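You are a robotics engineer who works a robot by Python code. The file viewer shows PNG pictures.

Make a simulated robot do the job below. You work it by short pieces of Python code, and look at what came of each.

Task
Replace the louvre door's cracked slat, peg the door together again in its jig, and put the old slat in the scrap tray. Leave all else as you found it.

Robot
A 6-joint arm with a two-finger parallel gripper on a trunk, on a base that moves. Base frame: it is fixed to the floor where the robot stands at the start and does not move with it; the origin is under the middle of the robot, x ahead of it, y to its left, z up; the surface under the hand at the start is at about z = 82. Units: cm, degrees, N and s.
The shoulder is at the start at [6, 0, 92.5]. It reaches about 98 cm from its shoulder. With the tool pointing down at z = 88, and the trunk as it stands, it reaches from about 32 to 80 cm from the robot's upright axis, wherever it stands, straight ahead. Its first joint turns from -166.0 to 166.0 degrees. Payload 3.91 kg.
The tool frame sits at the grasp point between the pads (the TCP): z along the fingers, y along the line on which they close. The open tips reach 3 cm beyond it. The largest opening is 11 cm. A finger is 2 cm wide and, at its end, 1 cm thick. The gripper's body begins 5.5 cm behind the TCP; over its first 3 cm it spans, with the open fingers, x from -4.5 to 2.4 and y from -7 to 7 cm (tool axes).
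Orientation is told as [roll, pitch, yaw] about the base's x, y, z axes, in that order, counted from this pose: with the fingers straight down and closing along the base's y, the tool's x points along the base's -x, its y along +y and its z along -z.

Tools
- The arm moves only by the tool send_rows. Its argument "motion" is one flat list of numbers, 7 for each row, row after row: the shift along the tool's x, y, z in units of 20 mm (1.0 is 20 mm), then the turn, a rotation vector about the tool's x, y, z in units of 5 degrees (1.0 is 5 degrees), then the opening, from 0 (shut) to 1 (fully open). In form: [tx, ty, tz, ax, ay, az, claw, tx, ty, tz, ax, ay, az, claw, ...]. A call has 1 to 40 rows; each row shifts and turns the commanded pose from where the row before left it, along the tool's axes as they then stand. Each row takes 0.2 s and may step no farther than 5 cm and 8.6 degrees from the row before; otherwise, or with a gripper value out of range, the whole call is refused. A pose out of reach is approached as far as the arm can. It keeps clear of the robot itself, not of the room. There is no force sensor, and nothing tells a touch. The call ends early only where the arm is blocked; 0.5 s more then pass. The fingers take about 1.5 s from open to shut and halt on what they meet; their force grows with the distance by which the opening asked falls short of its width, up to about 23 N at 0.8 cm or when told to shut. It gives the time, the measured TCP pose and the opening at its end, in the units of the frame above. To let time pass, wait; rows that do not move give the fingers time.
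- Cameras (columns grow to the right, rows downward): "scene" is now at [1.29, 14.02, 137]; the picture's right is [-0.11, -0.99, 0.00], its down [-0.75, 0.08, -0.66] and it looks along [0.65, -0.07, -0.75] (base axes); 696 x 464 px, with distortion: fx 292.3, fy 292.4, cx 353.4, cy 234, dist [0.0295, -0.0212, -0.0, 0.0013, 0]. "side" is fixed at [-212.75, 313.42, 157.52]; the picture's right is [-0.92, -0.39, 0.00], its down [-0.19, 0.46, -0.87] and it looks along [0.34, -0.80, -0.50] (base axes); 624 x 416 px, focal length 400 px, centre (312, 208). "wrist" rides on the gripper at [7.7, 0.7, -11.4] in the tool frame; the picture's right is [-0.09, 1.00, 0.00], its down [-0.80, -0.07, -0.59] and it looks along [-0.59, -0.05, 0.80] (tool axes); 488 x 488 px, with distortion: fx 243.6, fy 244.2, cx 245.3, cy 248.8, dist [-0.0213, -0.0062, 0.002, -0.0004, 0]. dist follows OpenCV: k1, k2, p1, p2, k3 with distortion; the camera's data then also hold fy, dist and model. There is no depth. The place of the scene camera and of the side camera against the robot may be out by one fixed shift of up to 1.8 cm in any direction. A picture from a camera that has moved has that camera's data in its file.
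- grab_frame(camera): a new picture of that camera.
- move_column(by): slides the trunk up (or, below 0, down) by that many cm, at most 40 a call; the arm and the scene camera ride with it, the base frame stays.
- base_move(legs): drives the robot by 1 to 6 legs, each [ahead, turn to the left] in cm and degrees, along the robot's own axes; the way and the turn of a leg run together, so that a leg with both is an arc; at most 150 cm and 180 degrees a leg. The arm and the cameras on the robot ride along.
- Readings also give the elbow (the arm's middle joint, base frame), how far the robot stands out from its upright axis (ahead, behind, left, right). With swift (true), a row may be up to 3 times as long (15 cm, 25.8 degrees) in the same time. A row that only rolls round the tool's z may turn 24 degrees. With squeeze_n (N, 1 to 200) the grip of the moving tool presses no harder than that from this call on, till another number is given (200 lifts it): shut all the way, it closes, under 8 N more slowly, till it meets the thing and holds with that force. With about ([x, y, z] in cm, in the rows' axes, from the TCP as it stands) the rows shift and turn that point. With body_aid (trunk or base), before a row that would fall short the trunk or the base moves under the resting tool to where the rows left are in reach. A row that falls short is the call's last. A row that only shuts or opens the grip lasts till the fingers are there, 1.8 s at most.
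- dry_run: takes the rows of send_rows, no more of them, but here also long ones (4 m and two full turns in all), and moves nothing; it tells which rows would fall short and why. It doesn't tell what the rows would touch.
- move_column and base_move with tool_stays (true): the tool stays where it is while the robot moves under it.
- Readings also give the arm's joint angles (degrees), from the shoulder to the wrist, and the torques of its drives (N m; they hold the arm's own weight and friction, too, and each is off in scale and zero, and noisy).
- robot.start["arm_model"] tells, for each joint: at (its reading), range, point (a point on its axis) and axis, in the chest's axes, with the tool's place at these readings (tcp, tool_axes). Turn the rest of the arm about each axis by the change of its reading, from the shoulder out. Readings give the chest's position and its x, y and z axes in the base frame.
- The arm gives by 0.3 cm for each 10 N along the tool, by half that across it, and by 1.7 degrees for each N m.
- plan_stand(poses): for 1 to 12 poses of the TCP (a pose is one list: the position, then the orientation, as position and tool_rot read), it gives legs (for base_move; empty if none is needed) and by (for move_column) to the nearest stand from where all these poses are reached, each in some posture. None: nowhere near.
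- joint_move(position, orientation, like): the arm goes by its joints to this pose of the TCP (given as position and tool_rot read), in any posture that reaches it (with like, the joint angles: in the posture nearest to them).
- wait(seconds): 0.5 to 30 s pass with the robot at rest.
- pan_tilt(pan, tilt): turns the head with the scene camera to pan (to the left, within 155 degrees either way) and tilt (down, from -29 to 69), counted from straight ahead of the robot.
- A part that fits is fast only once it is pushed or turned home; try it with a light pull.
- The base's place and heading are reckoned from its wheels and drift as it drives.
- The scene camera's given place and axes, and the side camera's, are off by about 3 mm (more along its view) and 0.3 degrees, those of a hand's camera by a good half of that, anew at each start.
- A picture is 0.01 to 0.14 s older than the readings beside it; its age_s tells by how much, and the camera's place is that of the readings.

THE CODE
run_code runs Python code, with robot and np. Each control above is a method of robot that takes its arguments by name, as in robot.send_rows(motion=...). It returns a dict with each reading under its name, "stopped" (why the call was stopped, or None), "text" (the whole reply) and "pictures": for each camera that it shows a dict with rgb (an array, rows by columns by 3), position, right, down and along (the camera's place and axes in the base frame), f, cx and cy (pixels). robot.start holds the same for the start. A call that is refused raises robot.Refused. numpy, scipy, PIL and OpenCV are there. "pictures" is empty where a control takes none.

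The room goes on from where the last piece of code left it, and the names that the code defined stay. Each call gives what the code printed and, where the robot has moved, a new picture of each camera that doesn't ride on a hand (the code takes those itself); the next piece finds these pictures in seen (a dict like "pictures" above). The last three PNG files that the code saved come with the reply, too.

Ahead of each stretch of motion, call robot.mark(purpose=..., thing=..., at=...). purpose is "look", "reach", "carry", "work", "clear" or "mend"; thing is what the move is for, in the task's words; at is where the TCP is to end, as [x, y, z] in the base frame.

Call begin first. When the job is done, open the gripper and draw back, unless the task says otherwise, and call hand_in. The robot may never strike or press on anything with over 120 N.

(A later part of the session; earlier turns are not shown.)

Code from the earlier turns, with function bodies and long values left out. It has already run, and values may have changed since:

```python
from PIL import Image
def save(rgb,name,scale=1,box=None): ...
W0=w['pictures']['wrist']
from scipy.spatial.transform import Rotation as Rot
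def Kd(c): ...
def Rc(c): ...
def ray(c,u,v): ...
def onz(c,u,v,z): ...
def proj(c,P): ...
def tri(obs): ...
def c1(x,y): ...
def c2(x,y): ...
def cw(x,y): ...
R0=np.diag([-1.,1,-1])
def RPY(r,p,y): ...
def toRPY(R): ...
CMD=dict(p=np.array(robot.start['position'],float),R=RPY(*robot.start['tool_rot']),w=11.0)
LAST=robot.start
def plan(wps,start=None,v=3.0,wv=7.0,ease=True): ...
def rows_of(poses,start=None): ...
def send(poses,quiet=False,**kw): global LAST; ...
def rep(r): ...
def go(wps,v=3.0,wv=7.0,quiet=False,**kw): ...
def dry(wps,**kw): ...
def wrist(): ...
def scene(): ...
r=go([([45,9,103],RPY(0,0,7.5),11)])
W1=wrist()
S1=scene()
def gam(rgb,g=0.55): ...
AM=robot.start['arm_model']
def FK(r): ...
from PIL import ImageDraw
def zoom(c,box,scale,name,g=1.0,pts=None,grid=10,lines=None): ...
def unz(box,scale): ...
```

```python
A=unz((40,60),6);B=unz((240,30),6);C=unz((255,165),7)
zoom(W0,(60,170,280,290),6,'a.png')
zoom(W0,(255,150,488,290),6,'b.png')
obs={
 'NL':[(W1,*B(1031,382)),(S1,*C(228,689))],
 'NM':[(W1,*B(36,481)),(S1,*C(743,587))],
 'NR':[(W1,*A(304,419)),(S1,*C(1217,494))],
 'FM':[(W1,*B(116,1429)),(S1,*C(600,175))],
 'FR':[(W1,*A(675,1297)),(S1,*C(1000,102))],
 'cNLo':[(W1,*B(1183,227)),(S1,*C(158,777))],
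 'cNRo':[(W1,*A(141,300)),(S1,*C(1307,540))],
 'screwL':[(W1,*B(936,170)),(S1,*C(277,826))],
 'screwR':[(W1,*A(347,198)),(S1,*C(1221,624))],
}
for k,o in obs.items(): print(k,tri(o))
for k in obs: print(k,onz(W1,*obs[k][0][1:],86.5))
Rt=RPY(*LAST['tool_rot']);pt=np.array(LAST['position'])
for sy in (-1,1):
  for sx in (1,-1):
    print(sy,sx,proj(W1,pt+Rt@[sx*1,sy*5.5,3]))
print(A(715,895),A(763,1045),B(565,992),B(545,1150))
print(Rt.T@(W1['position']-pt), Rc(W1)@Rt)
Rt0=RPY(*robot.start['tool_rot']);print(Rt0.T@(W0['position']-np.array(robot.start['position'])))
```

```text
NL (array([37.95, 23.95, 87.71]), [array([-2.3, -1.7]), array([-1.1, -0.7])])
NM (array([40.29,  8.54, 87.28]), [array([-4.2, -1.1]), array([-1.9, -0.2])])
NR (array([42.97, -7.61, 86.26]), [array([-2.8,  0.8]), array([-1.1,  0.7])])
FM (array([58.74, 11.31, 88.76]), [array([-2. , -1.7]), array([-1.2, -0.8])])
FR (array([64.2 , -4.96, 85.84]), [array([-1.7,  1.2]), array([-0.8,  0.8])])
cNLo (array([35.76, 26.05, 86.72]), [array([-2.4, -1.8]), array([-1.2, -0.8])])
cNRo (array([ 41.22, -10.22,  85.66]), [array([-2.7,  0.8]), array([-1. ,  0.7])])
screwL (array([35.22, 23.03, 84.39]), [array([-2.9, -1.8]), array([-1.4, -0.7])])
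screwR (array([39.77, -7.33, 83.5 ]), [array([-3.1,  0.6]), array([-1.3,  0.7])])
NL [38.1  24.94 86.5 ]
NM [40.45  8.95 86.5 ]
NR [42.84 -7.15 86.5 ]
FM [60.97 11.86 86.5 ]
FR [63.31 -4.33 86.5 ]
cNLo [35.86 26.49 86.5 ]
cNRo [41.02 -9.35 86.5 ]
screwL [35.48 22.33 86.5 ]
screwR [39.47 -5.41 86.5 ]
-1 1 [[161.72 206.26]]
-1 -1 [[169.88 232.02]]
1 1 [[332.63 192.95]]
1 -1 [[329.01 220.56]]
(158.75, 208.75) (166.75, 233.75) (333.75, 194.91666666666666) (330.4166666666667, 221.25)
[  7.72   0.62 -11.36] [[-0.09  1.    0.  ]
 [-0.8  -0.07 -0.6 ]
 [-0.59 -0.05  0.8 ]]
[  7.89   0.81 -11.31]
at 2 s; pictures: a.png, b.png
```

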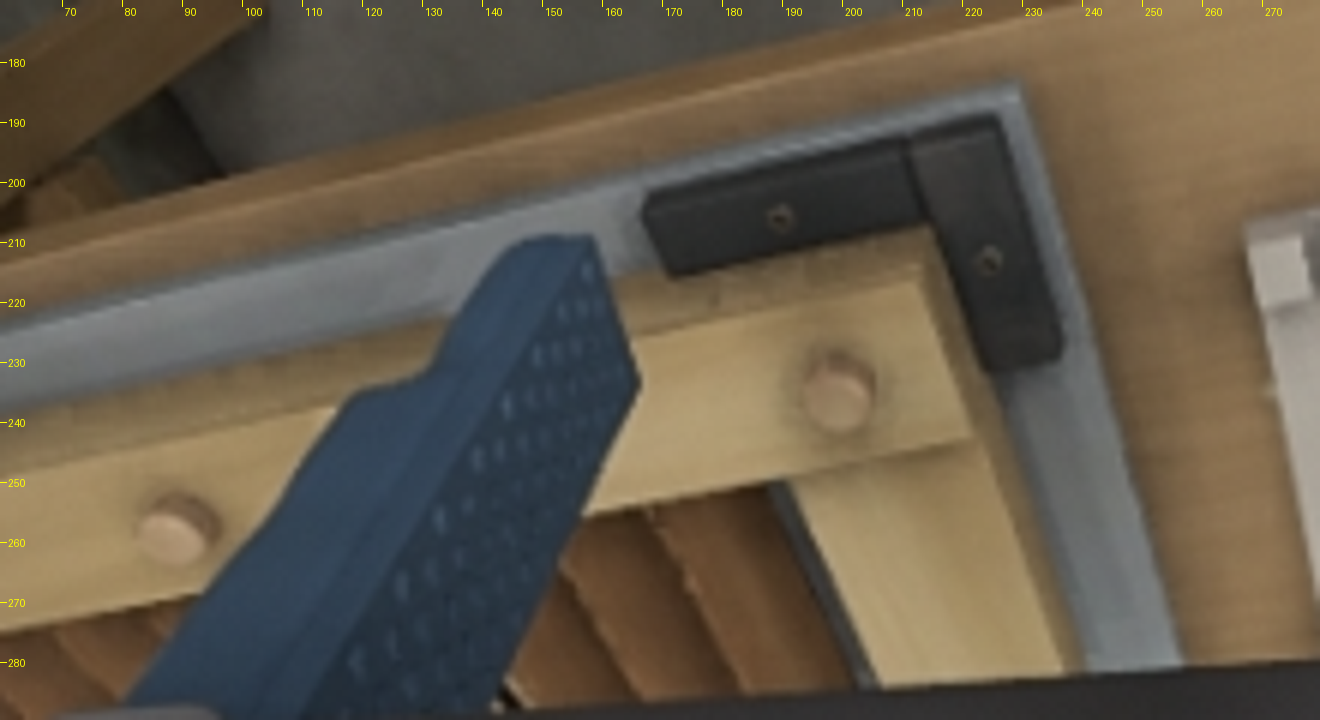

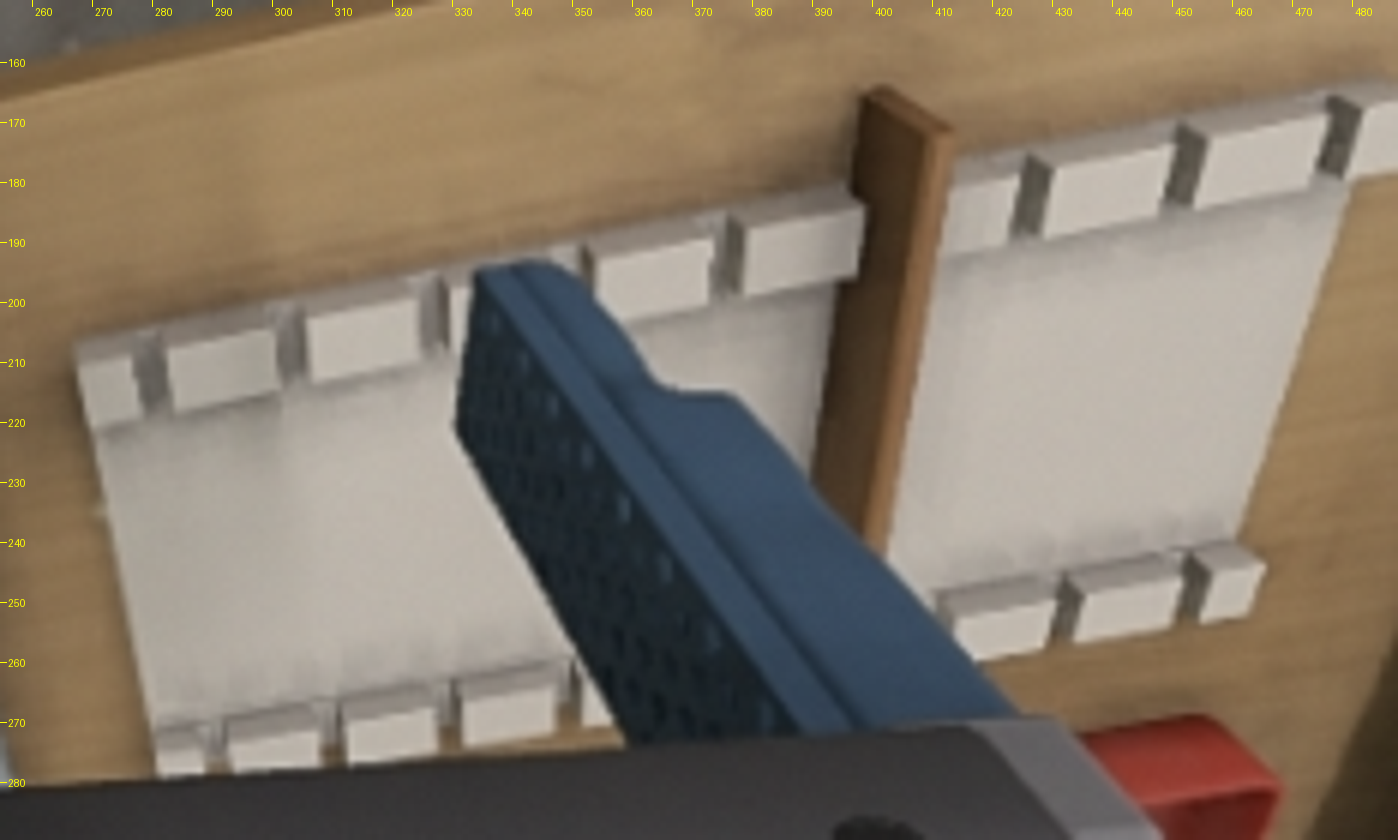

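```python
from scipy.optimize import least_squares
A0=unz((60,170),6);B0=unz((255,150),6)
obs['NL'].append((W0,*A0(838,397))); obs['NM'].append((W0,*A0(171,535)))
obs['cNLo'].append((W0,*A0(921,279))); obs['screwL'].append((W0,*A0(780,217)))
obs['screwL2']=[(W0,*A0(989,260)),(S1,*C(131,801))]
obs['cNLi']=[(W0,*A0(973,439)),(W1,*B(1107,511))]
obs['FL']=[(S1,*C(168,243))]
obs['cNRi']=[(W1,*A(252,546))]
obs['cFLi']=[(S1,*C(112,311))]; obs['cFLo']=[(S1,*C(104,233))]
obs['cFRi']=[(S1,*C(1076,145))]; obs['cFRo']=[(S1,*C(1038,79))]
C3=unz((90,185),6)
obs['rackFR']=[(W1,*B(1146,1043)),(S1,*C3(943,294))]
obs['rackNR']=[(W0,*B0(86,372)),(S1,*C3(949,566))]
obs['rackFL']=[(W0,*B0(1253,614)),(S1,*C3(166,434))]
obs['slatN']=[(W0,*B0(944,133)),(S1,*C3(385,716))]
obs['slatF']=[(S1,*C3(468,308))]
groups=[['NL','NM','NR','FM','FR','FL'],['cNLo','cNRo','cNLi','cNRi','cFLi','cFLo','cFRi','cFRo'],['screwL','screwL2','screwR'],['rackFR','rackNR','rackFL'],['slatN','slatF']]
def adj(c,dp,dr):
    d=dict(c); R=Rot.from_rotvec(np.radians(dr)).as_matrix()
    Rn=(Rc(c).T@R).T
    d['right'],d['down'],d['along']=Rn; d['position']=np.array(c['position'])+dp
    return d
def iswr(c): return c['f']<260
def BA(obs,groups,extra=None,sig=0.4,fp=0.08,fr=0.08):
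    keys=list(obs); cams=[]
    for k in keys:
        for c,u,v in obs[k]:
            if not any(c is x for x in cams): cams.append(c)
    idx=lambda c:[i for i,x in enumerate(cams) if x is c][0]
    P0=np.array([onz(obs[k][0][0],*obs[k][0][1:],85.5) for k in keys])
    x0=np.r_[np.zeros(12+6*len(cams)),P0.ravel()]
    def cam(x,c):
        i=idx(c); e=x[12+6*i:18+6*i]
        if iswr(c): return adj(c,Rc(c).T@x[6:9]+e[:3],x[9:12]+e[3:])
        return adj(c,x[0:3]+e[:3],x[3:6]+e[3:])
    def f(x):
        P=x[12+6*len(cams):].reshape(-1,3); D=dict(zip(keys,P))
        cs=[cam(x,c) for c in cams]
        r=[x[0:3]/1.0,x[3:6]/0.3,x[6:9]/0.18,x[9:12]/0.2]
        for i,c in enumerate(cams):
            e=x[12+6*i:18+6*i]; r+=[e[:3]/(fp if iswr(c) else .02),e[3:]/(fr if iswr(c) else .02)]
        for k in keys:
            for c,u,v in obs[k]: r.append((proj(cs[idx(c)],D[k])[0]-[u,v])/sig)
        for g in groups:
            z=np.array([D[k][2] for k in g if k in D]); r.append((z-z.mean())/0.02)
        if extra: r+=extra(x,D,cam)
        return np.concatenate([np.ravel(a) for a in r])
    so=least_squares(f,x0,loss='soft_l1',f_scale=2); x=so.x
    D=dict(zip(keys,x[12+6*len(cams):].reshape(-1,3)))
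    print('scene',x[:6],'wrist',x[6:12],'cost',so.cost)
    for k in keys: print(k,D[k],[np.round(proj(cam(x,c),D[k])[0]-[u,v],1) for c,u,v in obs[k]])
    return x,D,cam
def ex(x,D,cam):
    c=cam(x,S1); r=[]
    r.append((proj(c,pt+Rt@[0,6.0,3])[0]-C(510,233))/1.0)
    r.append((proj(c,pt+Rt@[0,-6.0,3])[0]-C(941,163))/1.0)
    return r
x,D,camf=BA(obs,groups,ex)
print(ex(x,D,camf))
XS=x[:12].copy()
def cS(c): return adj(c,XS[:3],XS[3:6])
def cW(c): return adj(c,Rc(c).T@XS[6:9],XS[9:12])
Sc=cS(S1)
C1=unz((280,100),5)
for n,p in dict(b1=(808,367),b2=(945,347)).items(): print(n,onz(Sc,*C1(*p),82))
for n,p in dict(t1=(812,340),t2=(952,322),t3=(828,177),t4=(702,196),h1=(833,313),h2=(897,302),h3=(796,257),h5=(744,208),h6=(807,197)).items(): print(n,onz(Sc,*C1(*p),84))
for n,p in dict(m1=(757,376),m2=(607,158),m3=(72,232),bat=(195,204),bat2=(298,425),bat3=(635,392)).items(): print(n,onz(Sc,*C1(*p),82.2))
```

```text
scene [ 0.68  0.94  0.   -0.09  0.05 -0.24] wrist [ 0.08  0.22 -0.03 -0.06  0.12 -0.  ] cost 13.478408779708055
NL [38.26 24.65 87.48] [array([0.1, 0.1]), array([-0.1,  0.6]), array([-0.2,  0.2])]
NM [40.54  9.08 87.48] [array([-0.2, -0.1]), array([-0.2,  0.2]), array([0.1, 0.2])]
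NR [42.86 -6.51 87.48] [array([ 0. , -0.1]), array([-0. , -0.3])]
FM [60.46 11.94 87.48] [array([-0.1, -0.1]), array([-0.2, -0.2])]
FR [62.79 -3.75 87.48] [array([0.2, 0.2]), array([0.5, 0.5])]
cNLo [36.04 26.66 86.72] [array([0.2, 0.2]), array([-0., -0.]), array([-0.3, -0.1])]
cNRo [41.21 -9.14 86.73] [array([ 0., -0.]), array([ 0.1, -0. ])]
screwL [35.5  23.54 84.53] [array([-0.1, -0.2]), array([ 0.1, -0.4]), array([ 0.2, -0. ])]
screwR [39.84 -6.36 84.53] [array([-0., -0.]), array([-0.1, -0.1])]
screwL2 [36.86 27.84 84.53] [array([ 0.2, -0.3]), array([ 0.4, -0.5])]
cNLi [40.02 27.18 86.73] [array([ 0.1, -0.1]), array([-0.1,  0. ])]
FL [58.25 27.53 87.48] [array([0., 0.])]
cNRi [45.21 -8.58 86.73] [array([0., 0.])]
cFLi [55.73 29.46 86.73] [array([-0., -0.])]
cFLo [59.88 30.06 86.73] [array([0., 0.])]
cFRi [61.1  -6.3  86.73] [array([-0., -0.])]
cFRo [65.2  -5.74 86.73] [array([0., 0.])]
rackFR [51.04 35.42 83.55] [array([-0. ,  0.1]), array([0. , 0.1])]
rackNR [37.8  33.59 83.55] [array([-0.2,  0.4]), array([-0.4,  0.8])]
rackFL [47.06 63.33 83.55] [array([-0. , -0.1]), array([-0. , -0.1])]
slatN [33.01 50.08 85.31] [array([0.1, 0. ]), array([0.1, 0. ])]
slatF [50.63 52.74 85.31] [array([-0., -0.])]
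[array([ 0.38, -0.97]), array([-1.23, -0.33])]
b1 [ 71.27 -19.54  82.  ]
b2 [ 72.3  -28.48  82.  ]
t1 [ 71.26 -19.31  84.  ]
t2 [ 72.09 -28.21  84.  ]
t3 [ 88.87 -25.88  84.  ]
t4 [ 87.49 -16.82  84.  ]
h1 [ 73.76 -21.39  84.  ]
h2 [ 74.44 -25.63  84.  ]
h3 [ 79.84 -20.93  84.  ]
h5 [ 85.76 -19.2   84.  ]
h6 [ 86.6  -23.73  84.  ]
m1 [ 70.5  -16.11  82.2 ]
m2 [ 96.01 -12.44  82.2 ]
m3 [90.42 25.27 82.2 ]
bat [93.05 16.97 82.2 ]
bat2 [68.84 11.72 82.2 ]
bat3 [69.78 -8.49 82.2 ]
at 2 s; pictures: none, as the robot has not moved
```

```python
for n,p in dict(legR=(456,343),legR2=(466,340),legL=(219,408),legL2=(230,403)).items(): print(n,onz(Sc,*p,0))
for n,p in dict(edge1=(47,353),edge2=(270,305),edge3=(450,263),edge4=(520,249)).items(): print(n,onz(Sc,*p,82))
for z in (70,76): 
  for n,p in dict(box1=(308,415),box2=(330,389),box3=(430,377)).items(): print(n,onz(Sc,*p,z))
for z in (25,30):
  print('basefront',onz(cW(W1),215,26,z),onz(cW(W0),108,100,z),onz(cW(W0),200,88,z))
print('boxcorner',tri([(Sc,316,398),(cW(W0),140,38)]))
poses=[[38.3,24.7,90,0,0,8.4],[40.5,9.1,90,0,0,8.4],[42.9,-6.5,90,0,0,8.4],[86.6,-23.7,87,0,0,8.4],[86.6,-23.7,93,0,0,8.4],[59,52,90,0,0,-81],[42,51.4,87,0,0,8.4],[80,5,87,0,0,98]]
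print(robot.plan_stand(poses=poses))
for P in ([31,9,90],[28,9,90],[25,9,90],[31,-6,90],[76,-24,93],[78,-24,93],[76,-24,88]):
    print(P,dry([(P,RPY(0,0,8.4),4)]))
```

```text
legR [ 48.46 -38.72   0.  ]
legR2 [ 49.36 -43.87   0.  ]
legL [33.09 66.16  0.  ]
legL2 [34.44 62.02  0.  ]
edge1 [26.7  68.75 82.  ]
edge2 [32.18 28.75 82.  ]
edge3 [ 38.53 -11.43  82.  ]
edge4 [ 40.78 -29.19  82.  ]
box1 [14.07 22.43 70.  ]
box2 [18.21 17.88 70.  ]
box3 [18.29 -3.35 70.  ]
box1 [12.99 21.76 76.  ]
box2 [16.75 17.62 76.  ]
box3 [16.83 -1.71 76.  ]
basefront [27.4   0.17 25.  ] [ 25.42 -11.51  25.  ] [25.15 17.79 25.  ]
basefront [27.97  0.66 30.  ] [25.23 -9.04 30.  ] [24.97 18.58 30.  ]
boxcorner (array([16.74, 19.87, 73.91]), [array([ 3. , -4.7]), array([ 3.3, -8. ])])
{'stopped': None, 'text': 'legs: [[37.5, 0.0]]\nby: -20.0', 'legs': [[37.5, 0.0]], 'by': -20.0, 'pictures': {}}
[31, 9, 90] every row is in reach
[28, 9, 90] every row is in reach
[25, 9, 90] would fall short: row 5 (row 5: joint 3 at its end (1 is at the shoulder); short by 1.8 cm and 0.0 degrees; the last pose is in reach with the trunk moved by -5.0 cm; with body_aid the robot looks for a place from which the rows are in reach)
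[31, -6, 90] every row is in reach
[76, -24, 93] every row is in reach
[78, -24, 93] would fall short: row 10 (row 10: the arm is stretched; short by 1.6 cm and 0.0 degrees; the last pose is in reach with the trunk moved by 5.0 cm; with body_aid the robot looks for a place from which the rows are in reach)
[76, -24, 88] every row is in reach
at 2 s; pictures: scene, side
```

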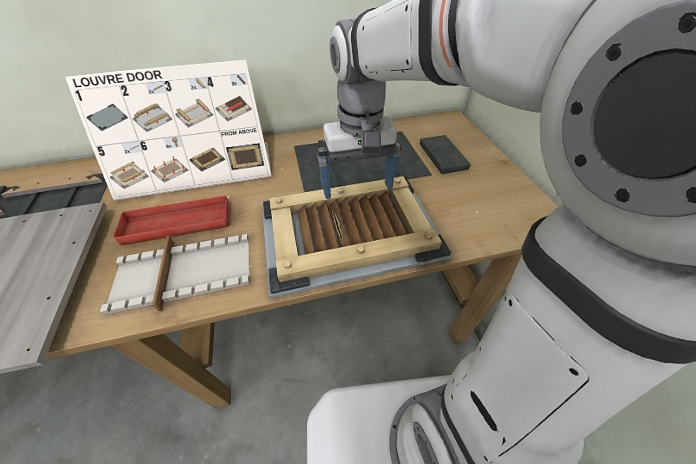

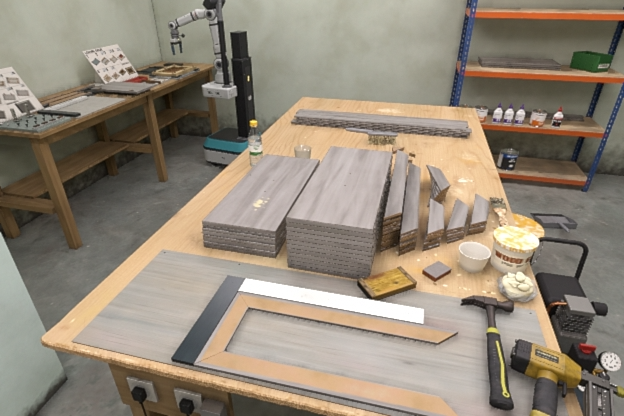

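```python
robot.mark(purpose='reach',thing='pegs of the louvre door',at=[56.5,9.2,102.6])
r=robot.base_move(legs=[[11.5,0]]); LAST=r
print(r['text'])
g=robot.grab_frame(camera='wrist'); print(g['text'],g['taken'])
W2=g['pictures']['wrist']; S2=scene()
print(W2['position'],S2['position'])
save(W2['rgb'],'w.png',2.5)
```

```text
t: 3.8
position: [56.46, 9.05, 102.59]
tool_rot: [0.0, 0.1, 7.4]
width: 11.03
joint angles: [-13.3, 0.5, 0.0, 110.0, -0.1, 69.6, 5.8]
joint torques: [0.15, -8.43, -0.37, -9.23, -0.02, -0.09, 0.04]
elbow: [21.51, 0.65, 132.36]
trunk travel left (down, up): [-35.0, 26.0]
robot x, y, heading: [11.78, -0.15, -0.2]
stands out: [49.8, 26.0, 26.3, 26.3]
chest position: [11.45, -0.02, 92.5]
chest axes: [[1.0, -0.0013, -0.0003], [0.0013, 1.0, 0.0], [0.0003, 0.0, 1.0]]
head pan, tilt: [-6.3, 48.8]
taken 
[ 48.82   8.75 113.89] [ 12.82  14.   137.  ]
at 4 s; pictures: scene, side, w.png
```

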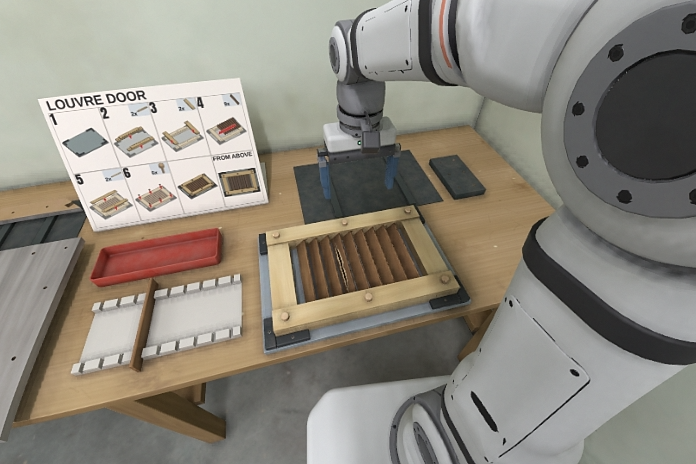

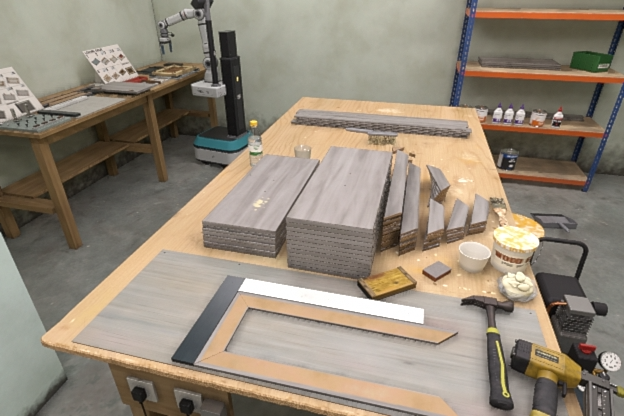

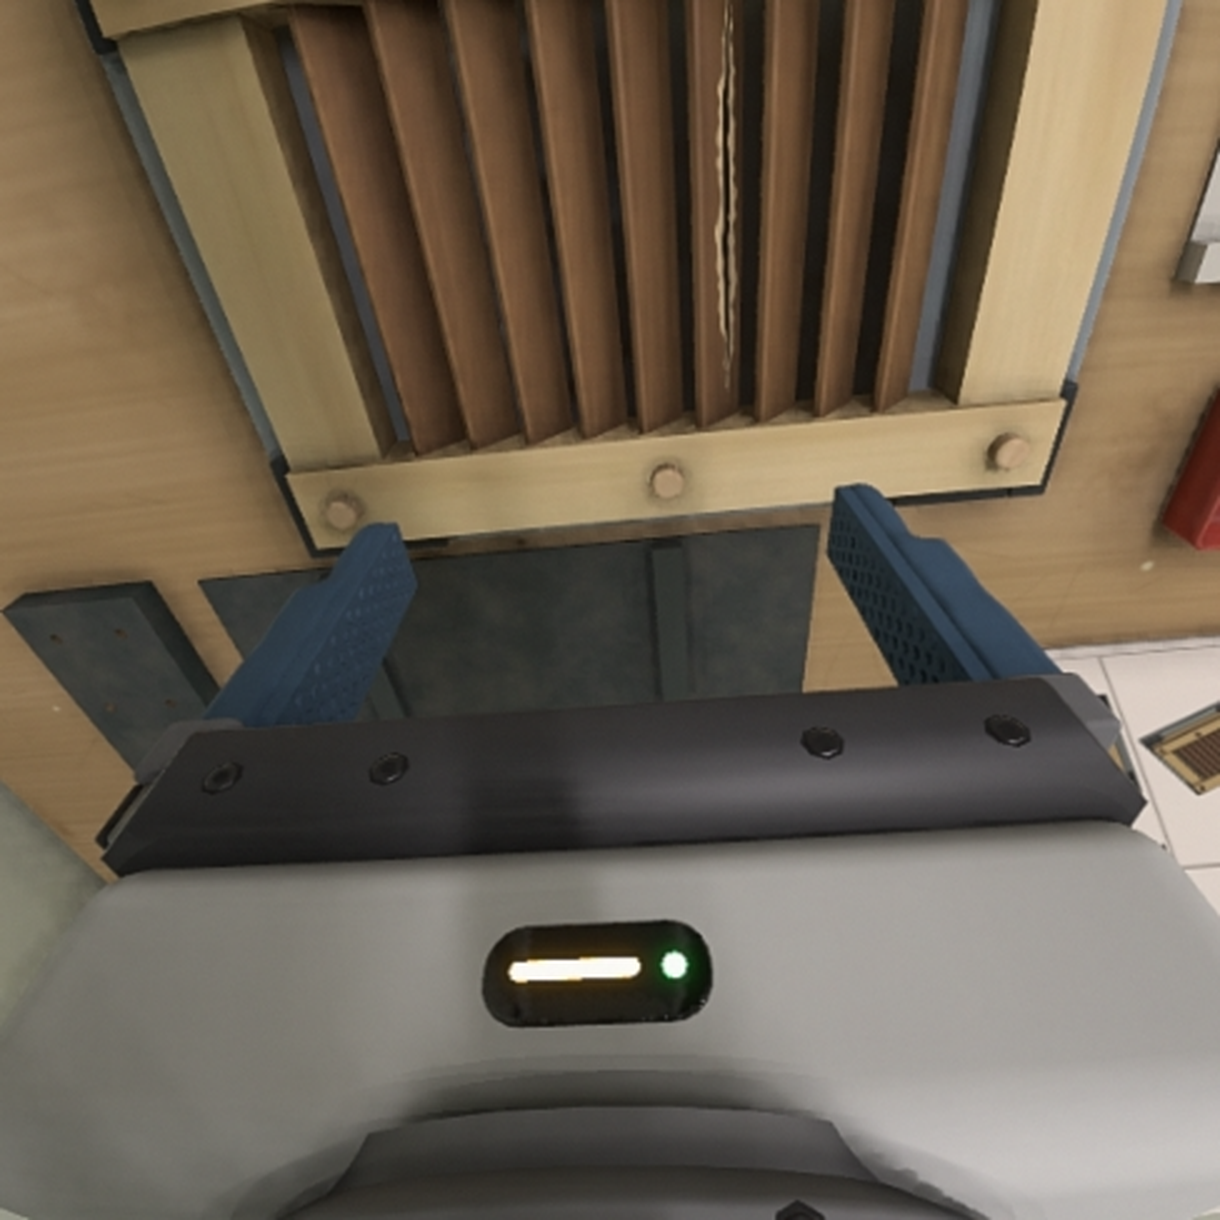

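```python
CMD.update(p=np.array([56.48,9.1,102.57]),R=RPY(0.05,0.1,7.45),w=11.)
YAW=8.4; RD=RPY(0,0,YAW)
robot.mark(purpose='reach',thing='far middle peg',at=[60.46,11.94,89.9])
r=go([([60.46,11.94,93.0],RD,3.4)],v=1.8)
W3=wrist(); print(FK(r),W3['position']-RD@[7.75,0.7,-11.35])
save(W3['rgb'],'w.png',2.5)
zoom(W3,(190,140,310,260),9,'a.png')
zoom(W2,(0,160,230,320),6,'b.png',g=.7)
```

```text
t 5.5 pos [60.41, 11.83, 92.77] err [-0.05 -0.11 -0.23] rot [-0.2, 0.3, 8.3] cmd [0.  0.  8.4] w 3.4 tq [0.51, -11.1, -0.34, -8.54, 0.1, -0.1, 0.02]
(array([60.33, 11.95, 92.8 ]), array([-0.27,  0.16,  8.27])) [60.49 11.88 92.73]
at 5 s; pictures: scene, side, w.png, a.png, b.png
```

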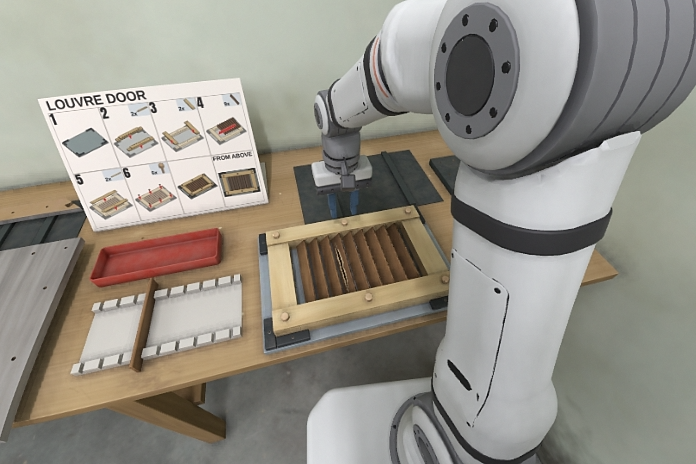

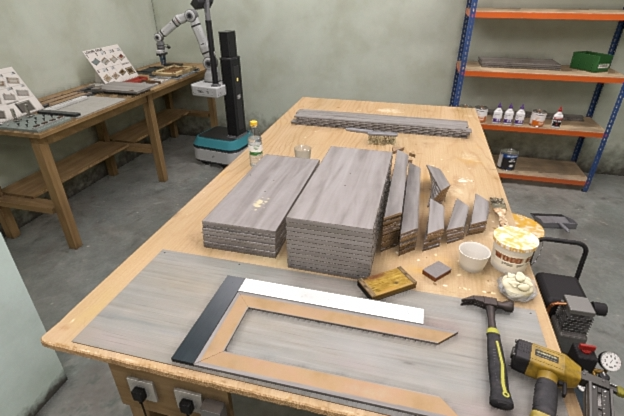

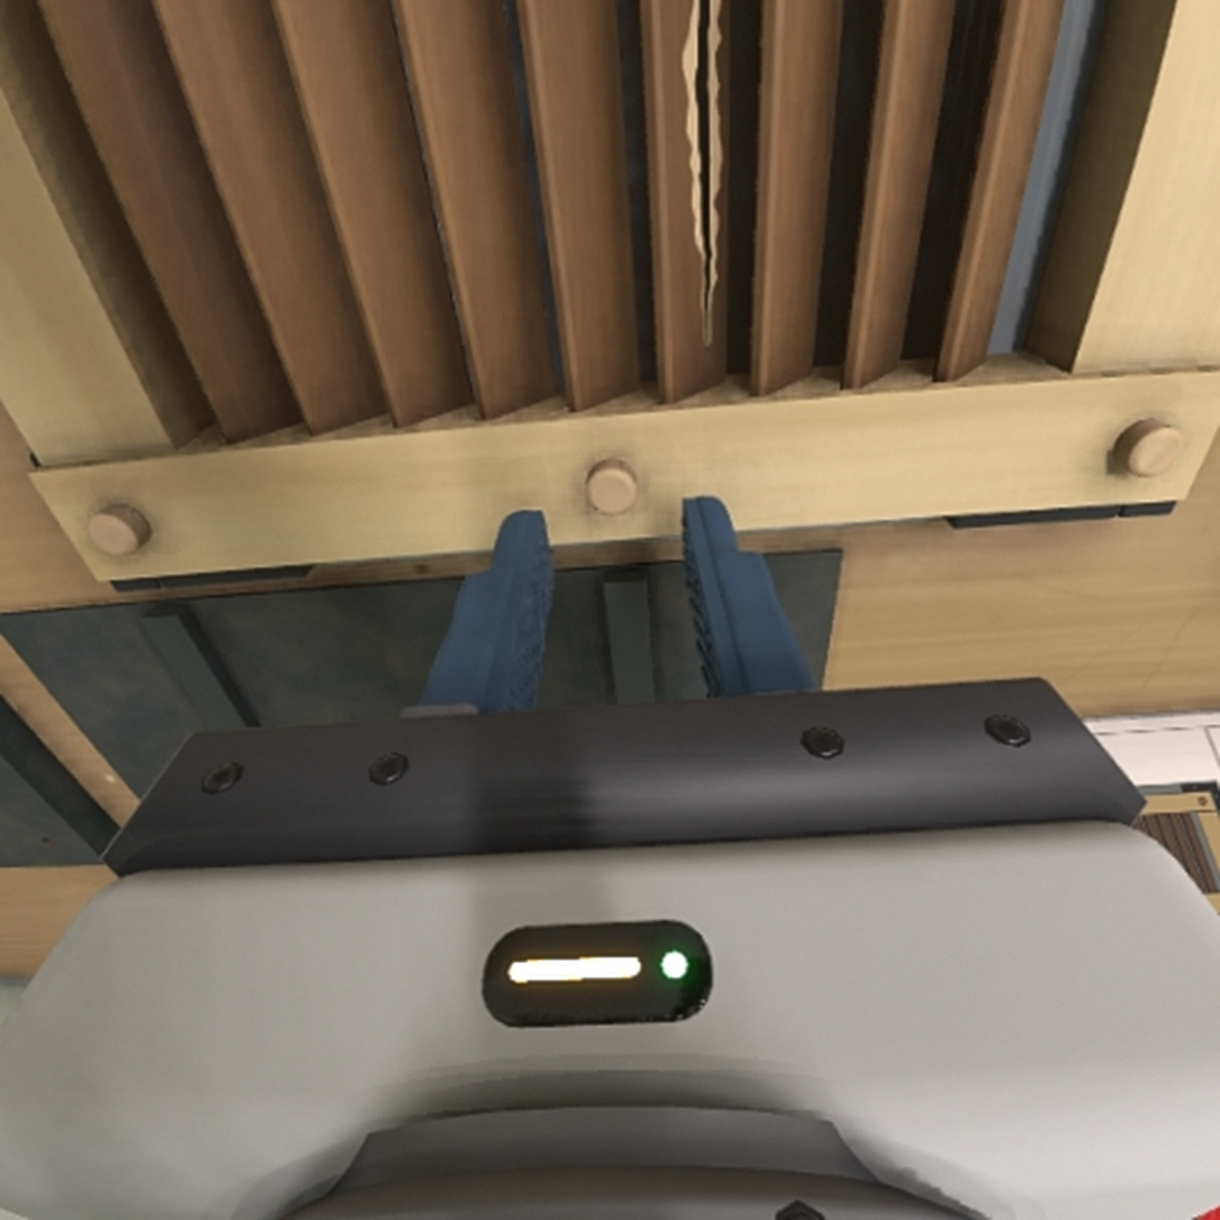

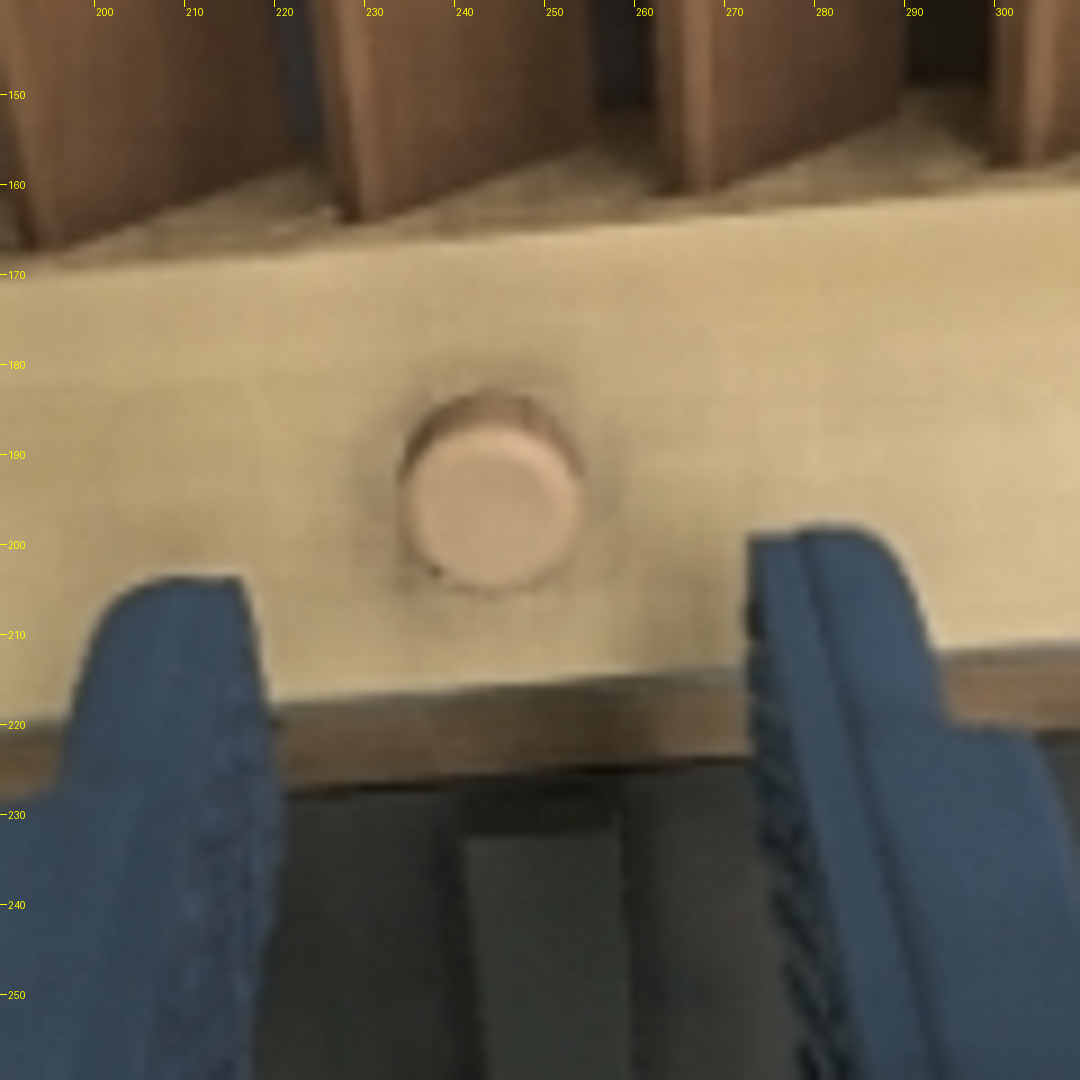

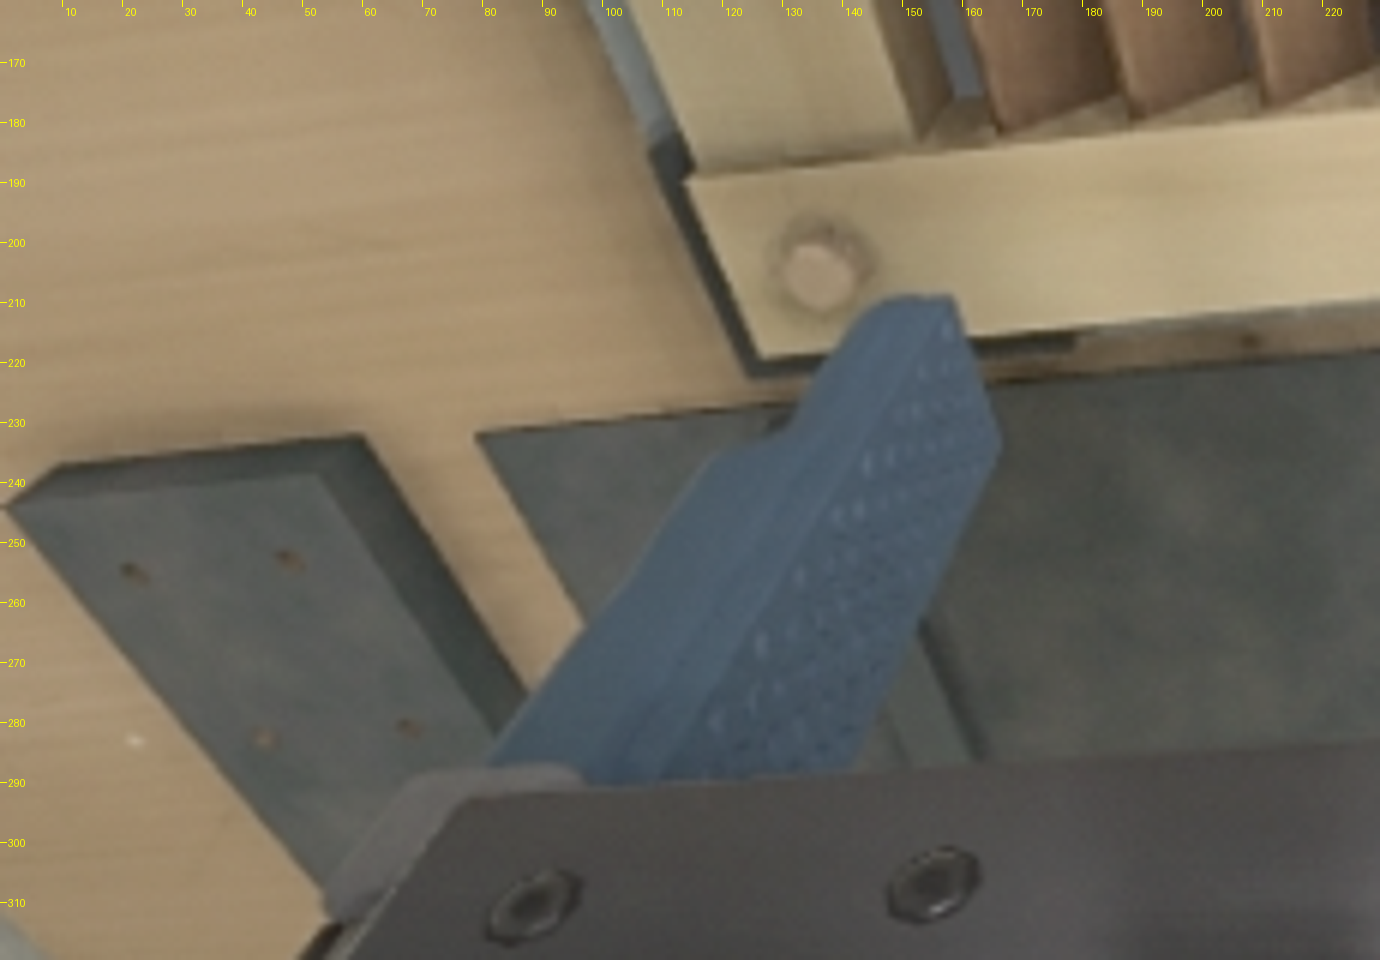

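```python
A9=unz((190,140),9); B6=unz((0,160),6)
w25=unz((0,0),2.5)
zoom(W3,(0,170,130,270),10,'a.png')
zoom(W3,(400,130,488,220),10,'b.png')
zoom(W2,(250,145,440,215),7,'c.png')
tipobs=[(11.03,-1,1,(158.75,208.75)),(11.03,-1,-1,(166.75,233.75)),(11.03,1,1,(333.75,194.9)),(11.03,1,-1,(330.4,221.25)),(3.4,-1,1,A9(241,577)),(3.4,1,1,A9(749,535))]
RCT=(Rc(W3)@RPY(*LAST['tool_rot'])+Rc(W1)@Rt+Rc(W0)@Rt0)/3
u_,s_,vt_=np.linalg.svd(RCT);RCT=u_@vt_
print(np.round(RCT,4).tolist())
CT=dict(W3);CT['right'],CT['down'],CT['along']=RCT;CT['position']=np.array([7.75,.7,-11.35])
def f(x):
    c=adj(CT,x[:3],[0,0,0]);r=[]
    for w_,sy,sx,uv in tipobs: r+=list(proj(c,[sx*x[3],sy*(w_/2+x[4]),3])[0]-uv)
    return r
so=least_squares(f,[0,0,0,1,0]);print(so.x,so.fun)
```

```text
[[-0.088, 0.9961, 0.0015], [-0.7999, -0.0698, -0.5961], [-0.5937, -0.0537, 0.8029]]
[ 0.02 -0.03  0.11  0.97  0.11] [-0.19 -0.1   0.03 -0.17  0.03 -0.3  -0.19  0.13  0.15  0.16  0.16  0.29]
at 5 s; pictures: a.png, b.png, c.png
```

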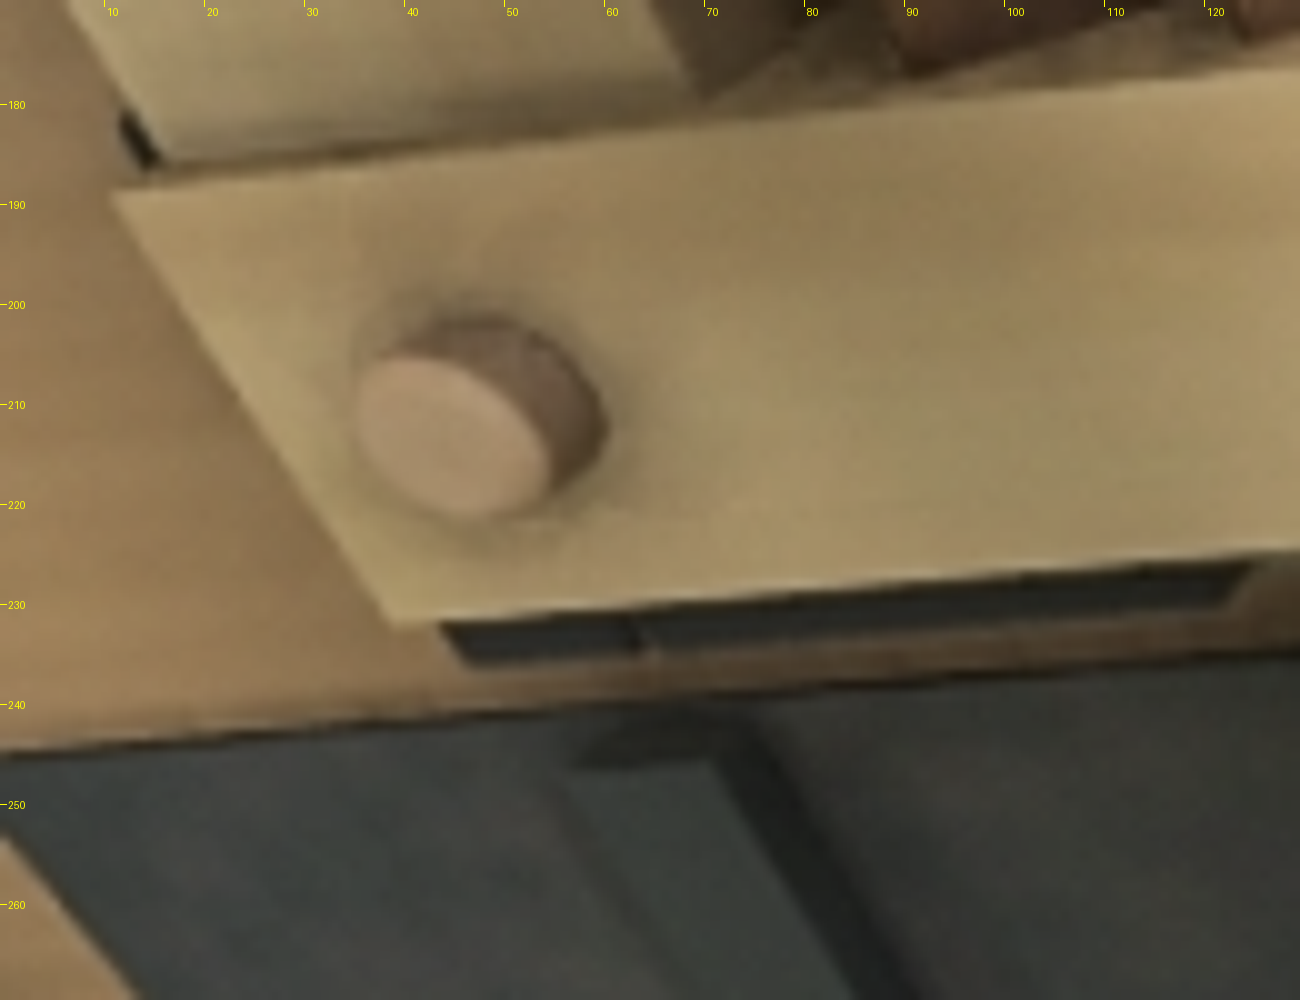

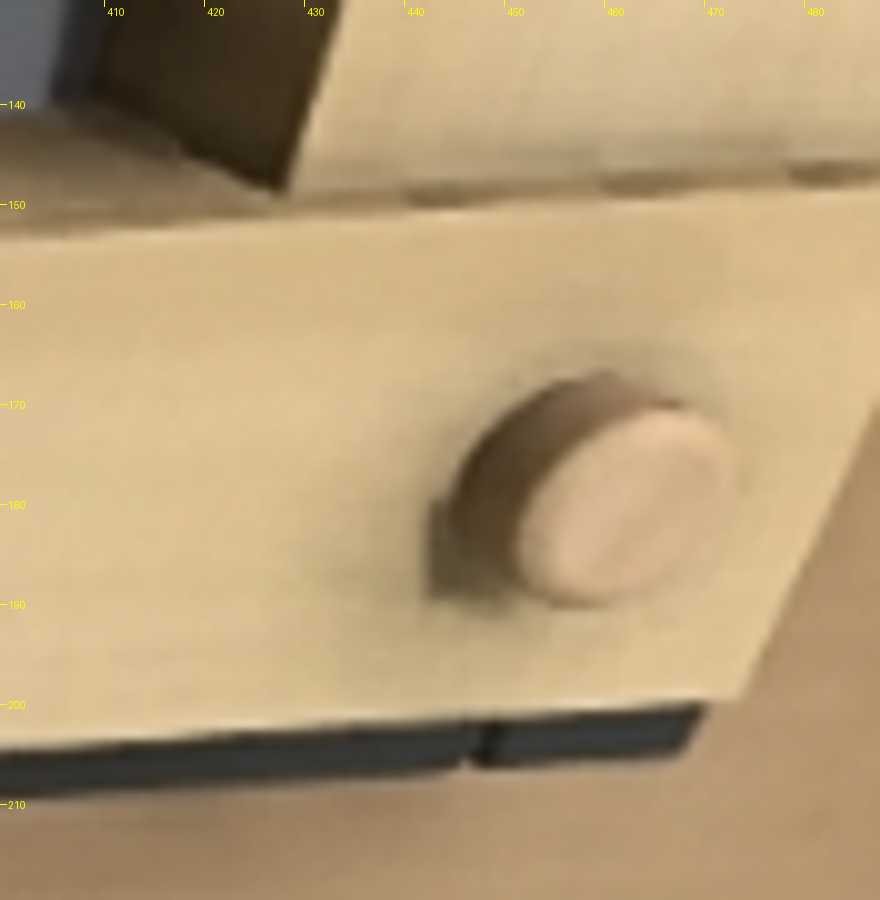

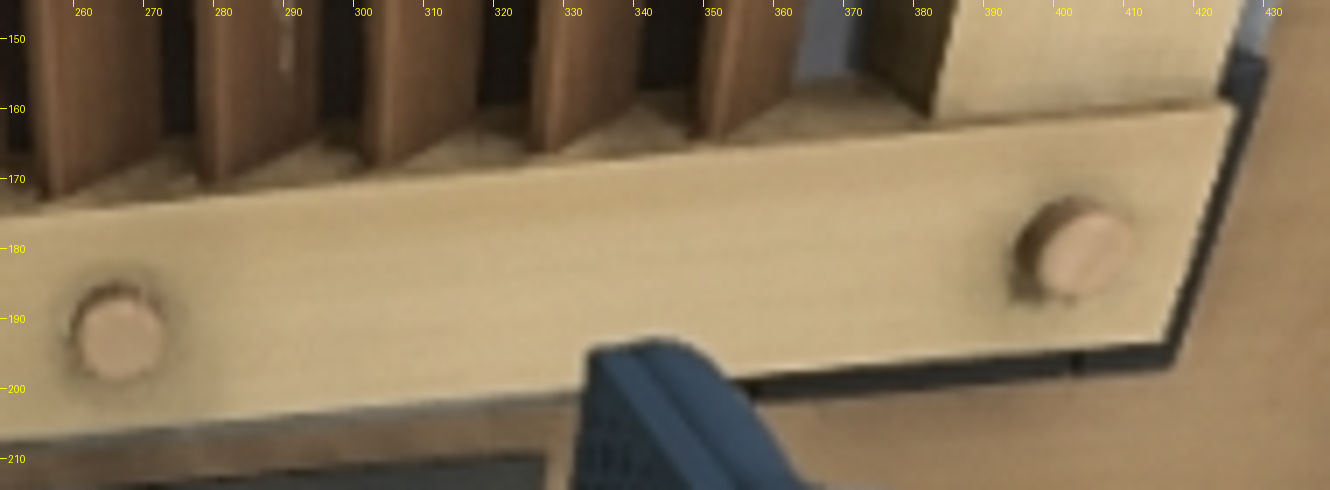

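```python
a10=unz((0,170),10);b10=unz((400,130),10);c7=unz((250,145),7)
obs['FM']+=[(W3,*A9(493,510)),(W2,*c7(121,338))]
obs['FR']+=[(W3,*a10(453,436)),(W2,*B6(819,276))]
obs['FL']+=[(W3,*b10(624,507)),(W2,*c7(1084,253))]
obs['cFRi']+=[(W3,*a10(110,195)),(W2,*B6(682,179))]
obs['cFRo']+=[(W3,*a10(392,629)),(W2,*B6(761,359))]
obs['cFLo']+=[(W3,*b10(740,699)),(W2,*c7(1164,341))]
obs['cFLi']+=[(W2,*c7(1235,108))]
obs['h1']=[(W2,*B6(289,560)),(S1,*C1(833,313))]
obs['h2']=[(W2,*B6(134,574)),(S1,*C1(897,302))]
obs['h3']=[(W2,*B6(409,728)),(S1,*C1(796,257))]
obs['h4']=[(W2,*B6(263,738))]
obs['h5']=[(S1,*C1(744,208))]; obs['h6']=[(S1,*C1(807,197))]
obs['blk1']=[(W2,*B6(319,473)),(S1,*C1(812,340))]
obs['blk2']=[(W2,*B6(5,506)),(S1,*C1(952,322))]
obs['blkb1']=[(W2,*B6(364,434)),(S1,*C1(808,367))]
obs['matNR']=[(W2,*B6(475,433)),(S1,*C1(757,376))]
obs['batR']=[(W3,*a10(712,760))]
groups2=groups+[['h1','h2','h3','h4','h5','h6','blk1','blk2']]
del obs['batR']
def ex2(x,D,cam):
    r=ex(x,D,cam)
    c=adj(CT,Rc(CT).T@x[6:9],[0,0,0])
    for w_,sy,sx,uv in tipobs: r.append((proj(c,[sx*.97,sy*(w_/2+.11),3])[0]-uv)/1.0)
    return r
x,D,camf=BA(obs,groups2,ex2)
XS=x[:12].copy()
print('W3 frame corr',camf(x,W3)['position']-W3['position'])
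```

```text
scene [ 0.68  0.73 -0.09 -0.26  0.   -0.16] wrist [-0.02 -0.06  0.03 -0.15  0.11  0.04] cost 30.254572114049978
NL [38.13 24.51 87.28] [array([0.1, 0.1]), array([-0.1,  0.6]), array([-0.3,  0.3])]
NM [40.38  8.95 87.28] [array([-0.2, -0.1]), array([-0.2,  0.3]), array([0.2, 0.1])]
NR [42.68 -6.62 87.28] [array([-0. , -0.1]), array([-0.1, -0.3])]
FM [60.3  11.75 87.28] [array([-0.2, -0.1]), array([-0. , -0.3]), array([ 0.2, -0.1]), array([-0.1,  0.1])]
FR [62.54 -3.87 87.28] [array([ 0.3, -0.1]), array([0.4, 0.5]), array([-0. ,  0.2]), array([-0.1, -0. ])]
cNLo [35.92 26.53 86.5 ] [array([0.2, 0.2]), array([-0. ,  0.1]), array([-0.3, -0.1])]
cNRo [41.03 -9.26 86.5 ] [array([0., 0.]), array([0.1, 0. ])]
screwL [35.37 23.41 84.31] [array([-0.1, -0.1]), array([ 0.1, -0.3]), array([0.2, 0. ])]
screwR [39.66 -6.47 84.31] [array([-0.1, -0. ]), array([-0.2, -0.1])]
screwL2 [36.74 27.72 84.32] [array([ 0.2, -0.3]), array([ 0.4, -0.4])]
cNLi [39.9  27.06 86.5 ] [array([ 0.1, -0.2]), array([-0.1,  0.1])]
FL [58.05 27.33 87.28] [array([0.2, 0.1]), array([-0., -0.]), array([0.1, 0.1])]
cNRi [45.03 -8.71 86.5 ] [array([-0.,  0.])]
cFLi [55.8  29.32 86.5 ] [array([ 0.1, -0.5]), array([ 0.1, -0.1])]
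cFLo [59.75 29.94 86.5 ] [array([-0.1,  0. ]), array([-0.1,  0.1]), array([ 0.1, -0.2])]
cFRi [60.93 -6.48 86.5 ] [array([ 0.1, -0.2]), array([-0.2, -0.1]), array([0.4, 0.2])]
cFRo [64.95 -5.93 86.5 ] [array([ 0.3, -0. ]), array([0.2, 0.1]), array([-0.2, -0.2])]
rackFR [50.94 35.29 83.33] [array([0. , 0.1]), array([0. , 0.1])]
rackNR [37.7  33.48 83.32] [array([-0.2,  0.5]), array([-0.4,  0.9])]
rackFL [47.01 63.28 83.32] [array([-0. , -0.1]), array([-0. , -0.1])]
slatN [32.81 49.86 85.31] [array([0.1, 0. ]), array([0.2, 0.1])]
slatF [50.37 52.48 85.31] [array([-0., -0.])]
h1 [ 72.78 -21.06  84.25] [array([-0.1,  0. ]), array([-0.2,  0. ])]
h2 [ 73.4  -25.46  84.25] [array([ 0.2, -0. ]), array([0.5, 0. ])]
h3 [ 78.76 -20.28  84.25] [array([-0.4,  0.1]), array([-1.2,  0.1])]
h4 [ 79.34 -24.69  84.25] [array([-0., -0.])]
h5 [ 84.6  -18.96  84.25] [array([ 0., -0.])]
h6 [ 85.41 -23.42  84.25] [array([0., 0.])]
blk1 [ 70.   -19.05  84.25] [array([0.1, 0.2]), array([0.3, 0.7])]
blk2 [ 71.28 -27.89  84.25] [array([-0.1, -0.1]), array([-0.1, -0.3])]
blkb1 [ 70.06 -19.13  82.37] [array([-0.1,  0.1]), array([-0.2,  0.3])]
matNR [ 69.9  -16.14  82.33] [array([ 0.2, -0.1]), array([ 0.3, -0.3])]
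W3 frame corr [ 0.01  0.01 -0.05]
at 5 s; pictures: none, as the robot has not moved
```

```python
CAMT=np.array([7.75,.7,-11.35])
def est(r,W=None):
    p1=np.array(r['position']);p2,e2=FK(r); e1=np.array(r['tool_rot'])
    ps=[p1,p2];es=[e1,e2]
    if W is not None:
        R=Rc(W).T@RCT; u_,_,v_=np.linalg.svd(R);R=u_@v_
        ps.append(W['position']-R@CAMT); es.append(toRPY(R))
    print('  est',*ps,'|',*es)
    return np.mean(ps,0),np.mean(es,0)
PEG={k:D[k].copy() for k in ['NL','NM','NR','FL','FM','FR']}
r=go([([60.33,11.78,89.85],RD,3.0)],v=1.0)
W4=wrist(); print(est(r,W4))
zoom(W4,(190,160,310,260),9,'a.png',pts=proj(cW(W4),PEG['FM']))
print(proj(CT,[0,0,2.3]))
```

```text
t 6.7 pos [60.33, 11.76, 89.67] err [ 0.   -0.02 -0.18] rot [-0.3, 0.2, 8.6] cmd [0.  0.  8.4] w 3.01 tq [0.18, -11.67, -0.36, -8.74, 0.01, 0.0, 0.04]
  est [60.33 11.76 89.67] [60.25 11.85 89.82] [60.25 11.61 89.74] | [-0.3  0.2  8.6] [-0.27  0.26  8.79] [-0.12  0.36  8.74]
(array([60.28, 11.74, 89.75]), array([-0.23,  0.28,  8.71]))
[[245.38 219.26]]
at 7 s; pictures: scene, side, a.png
```

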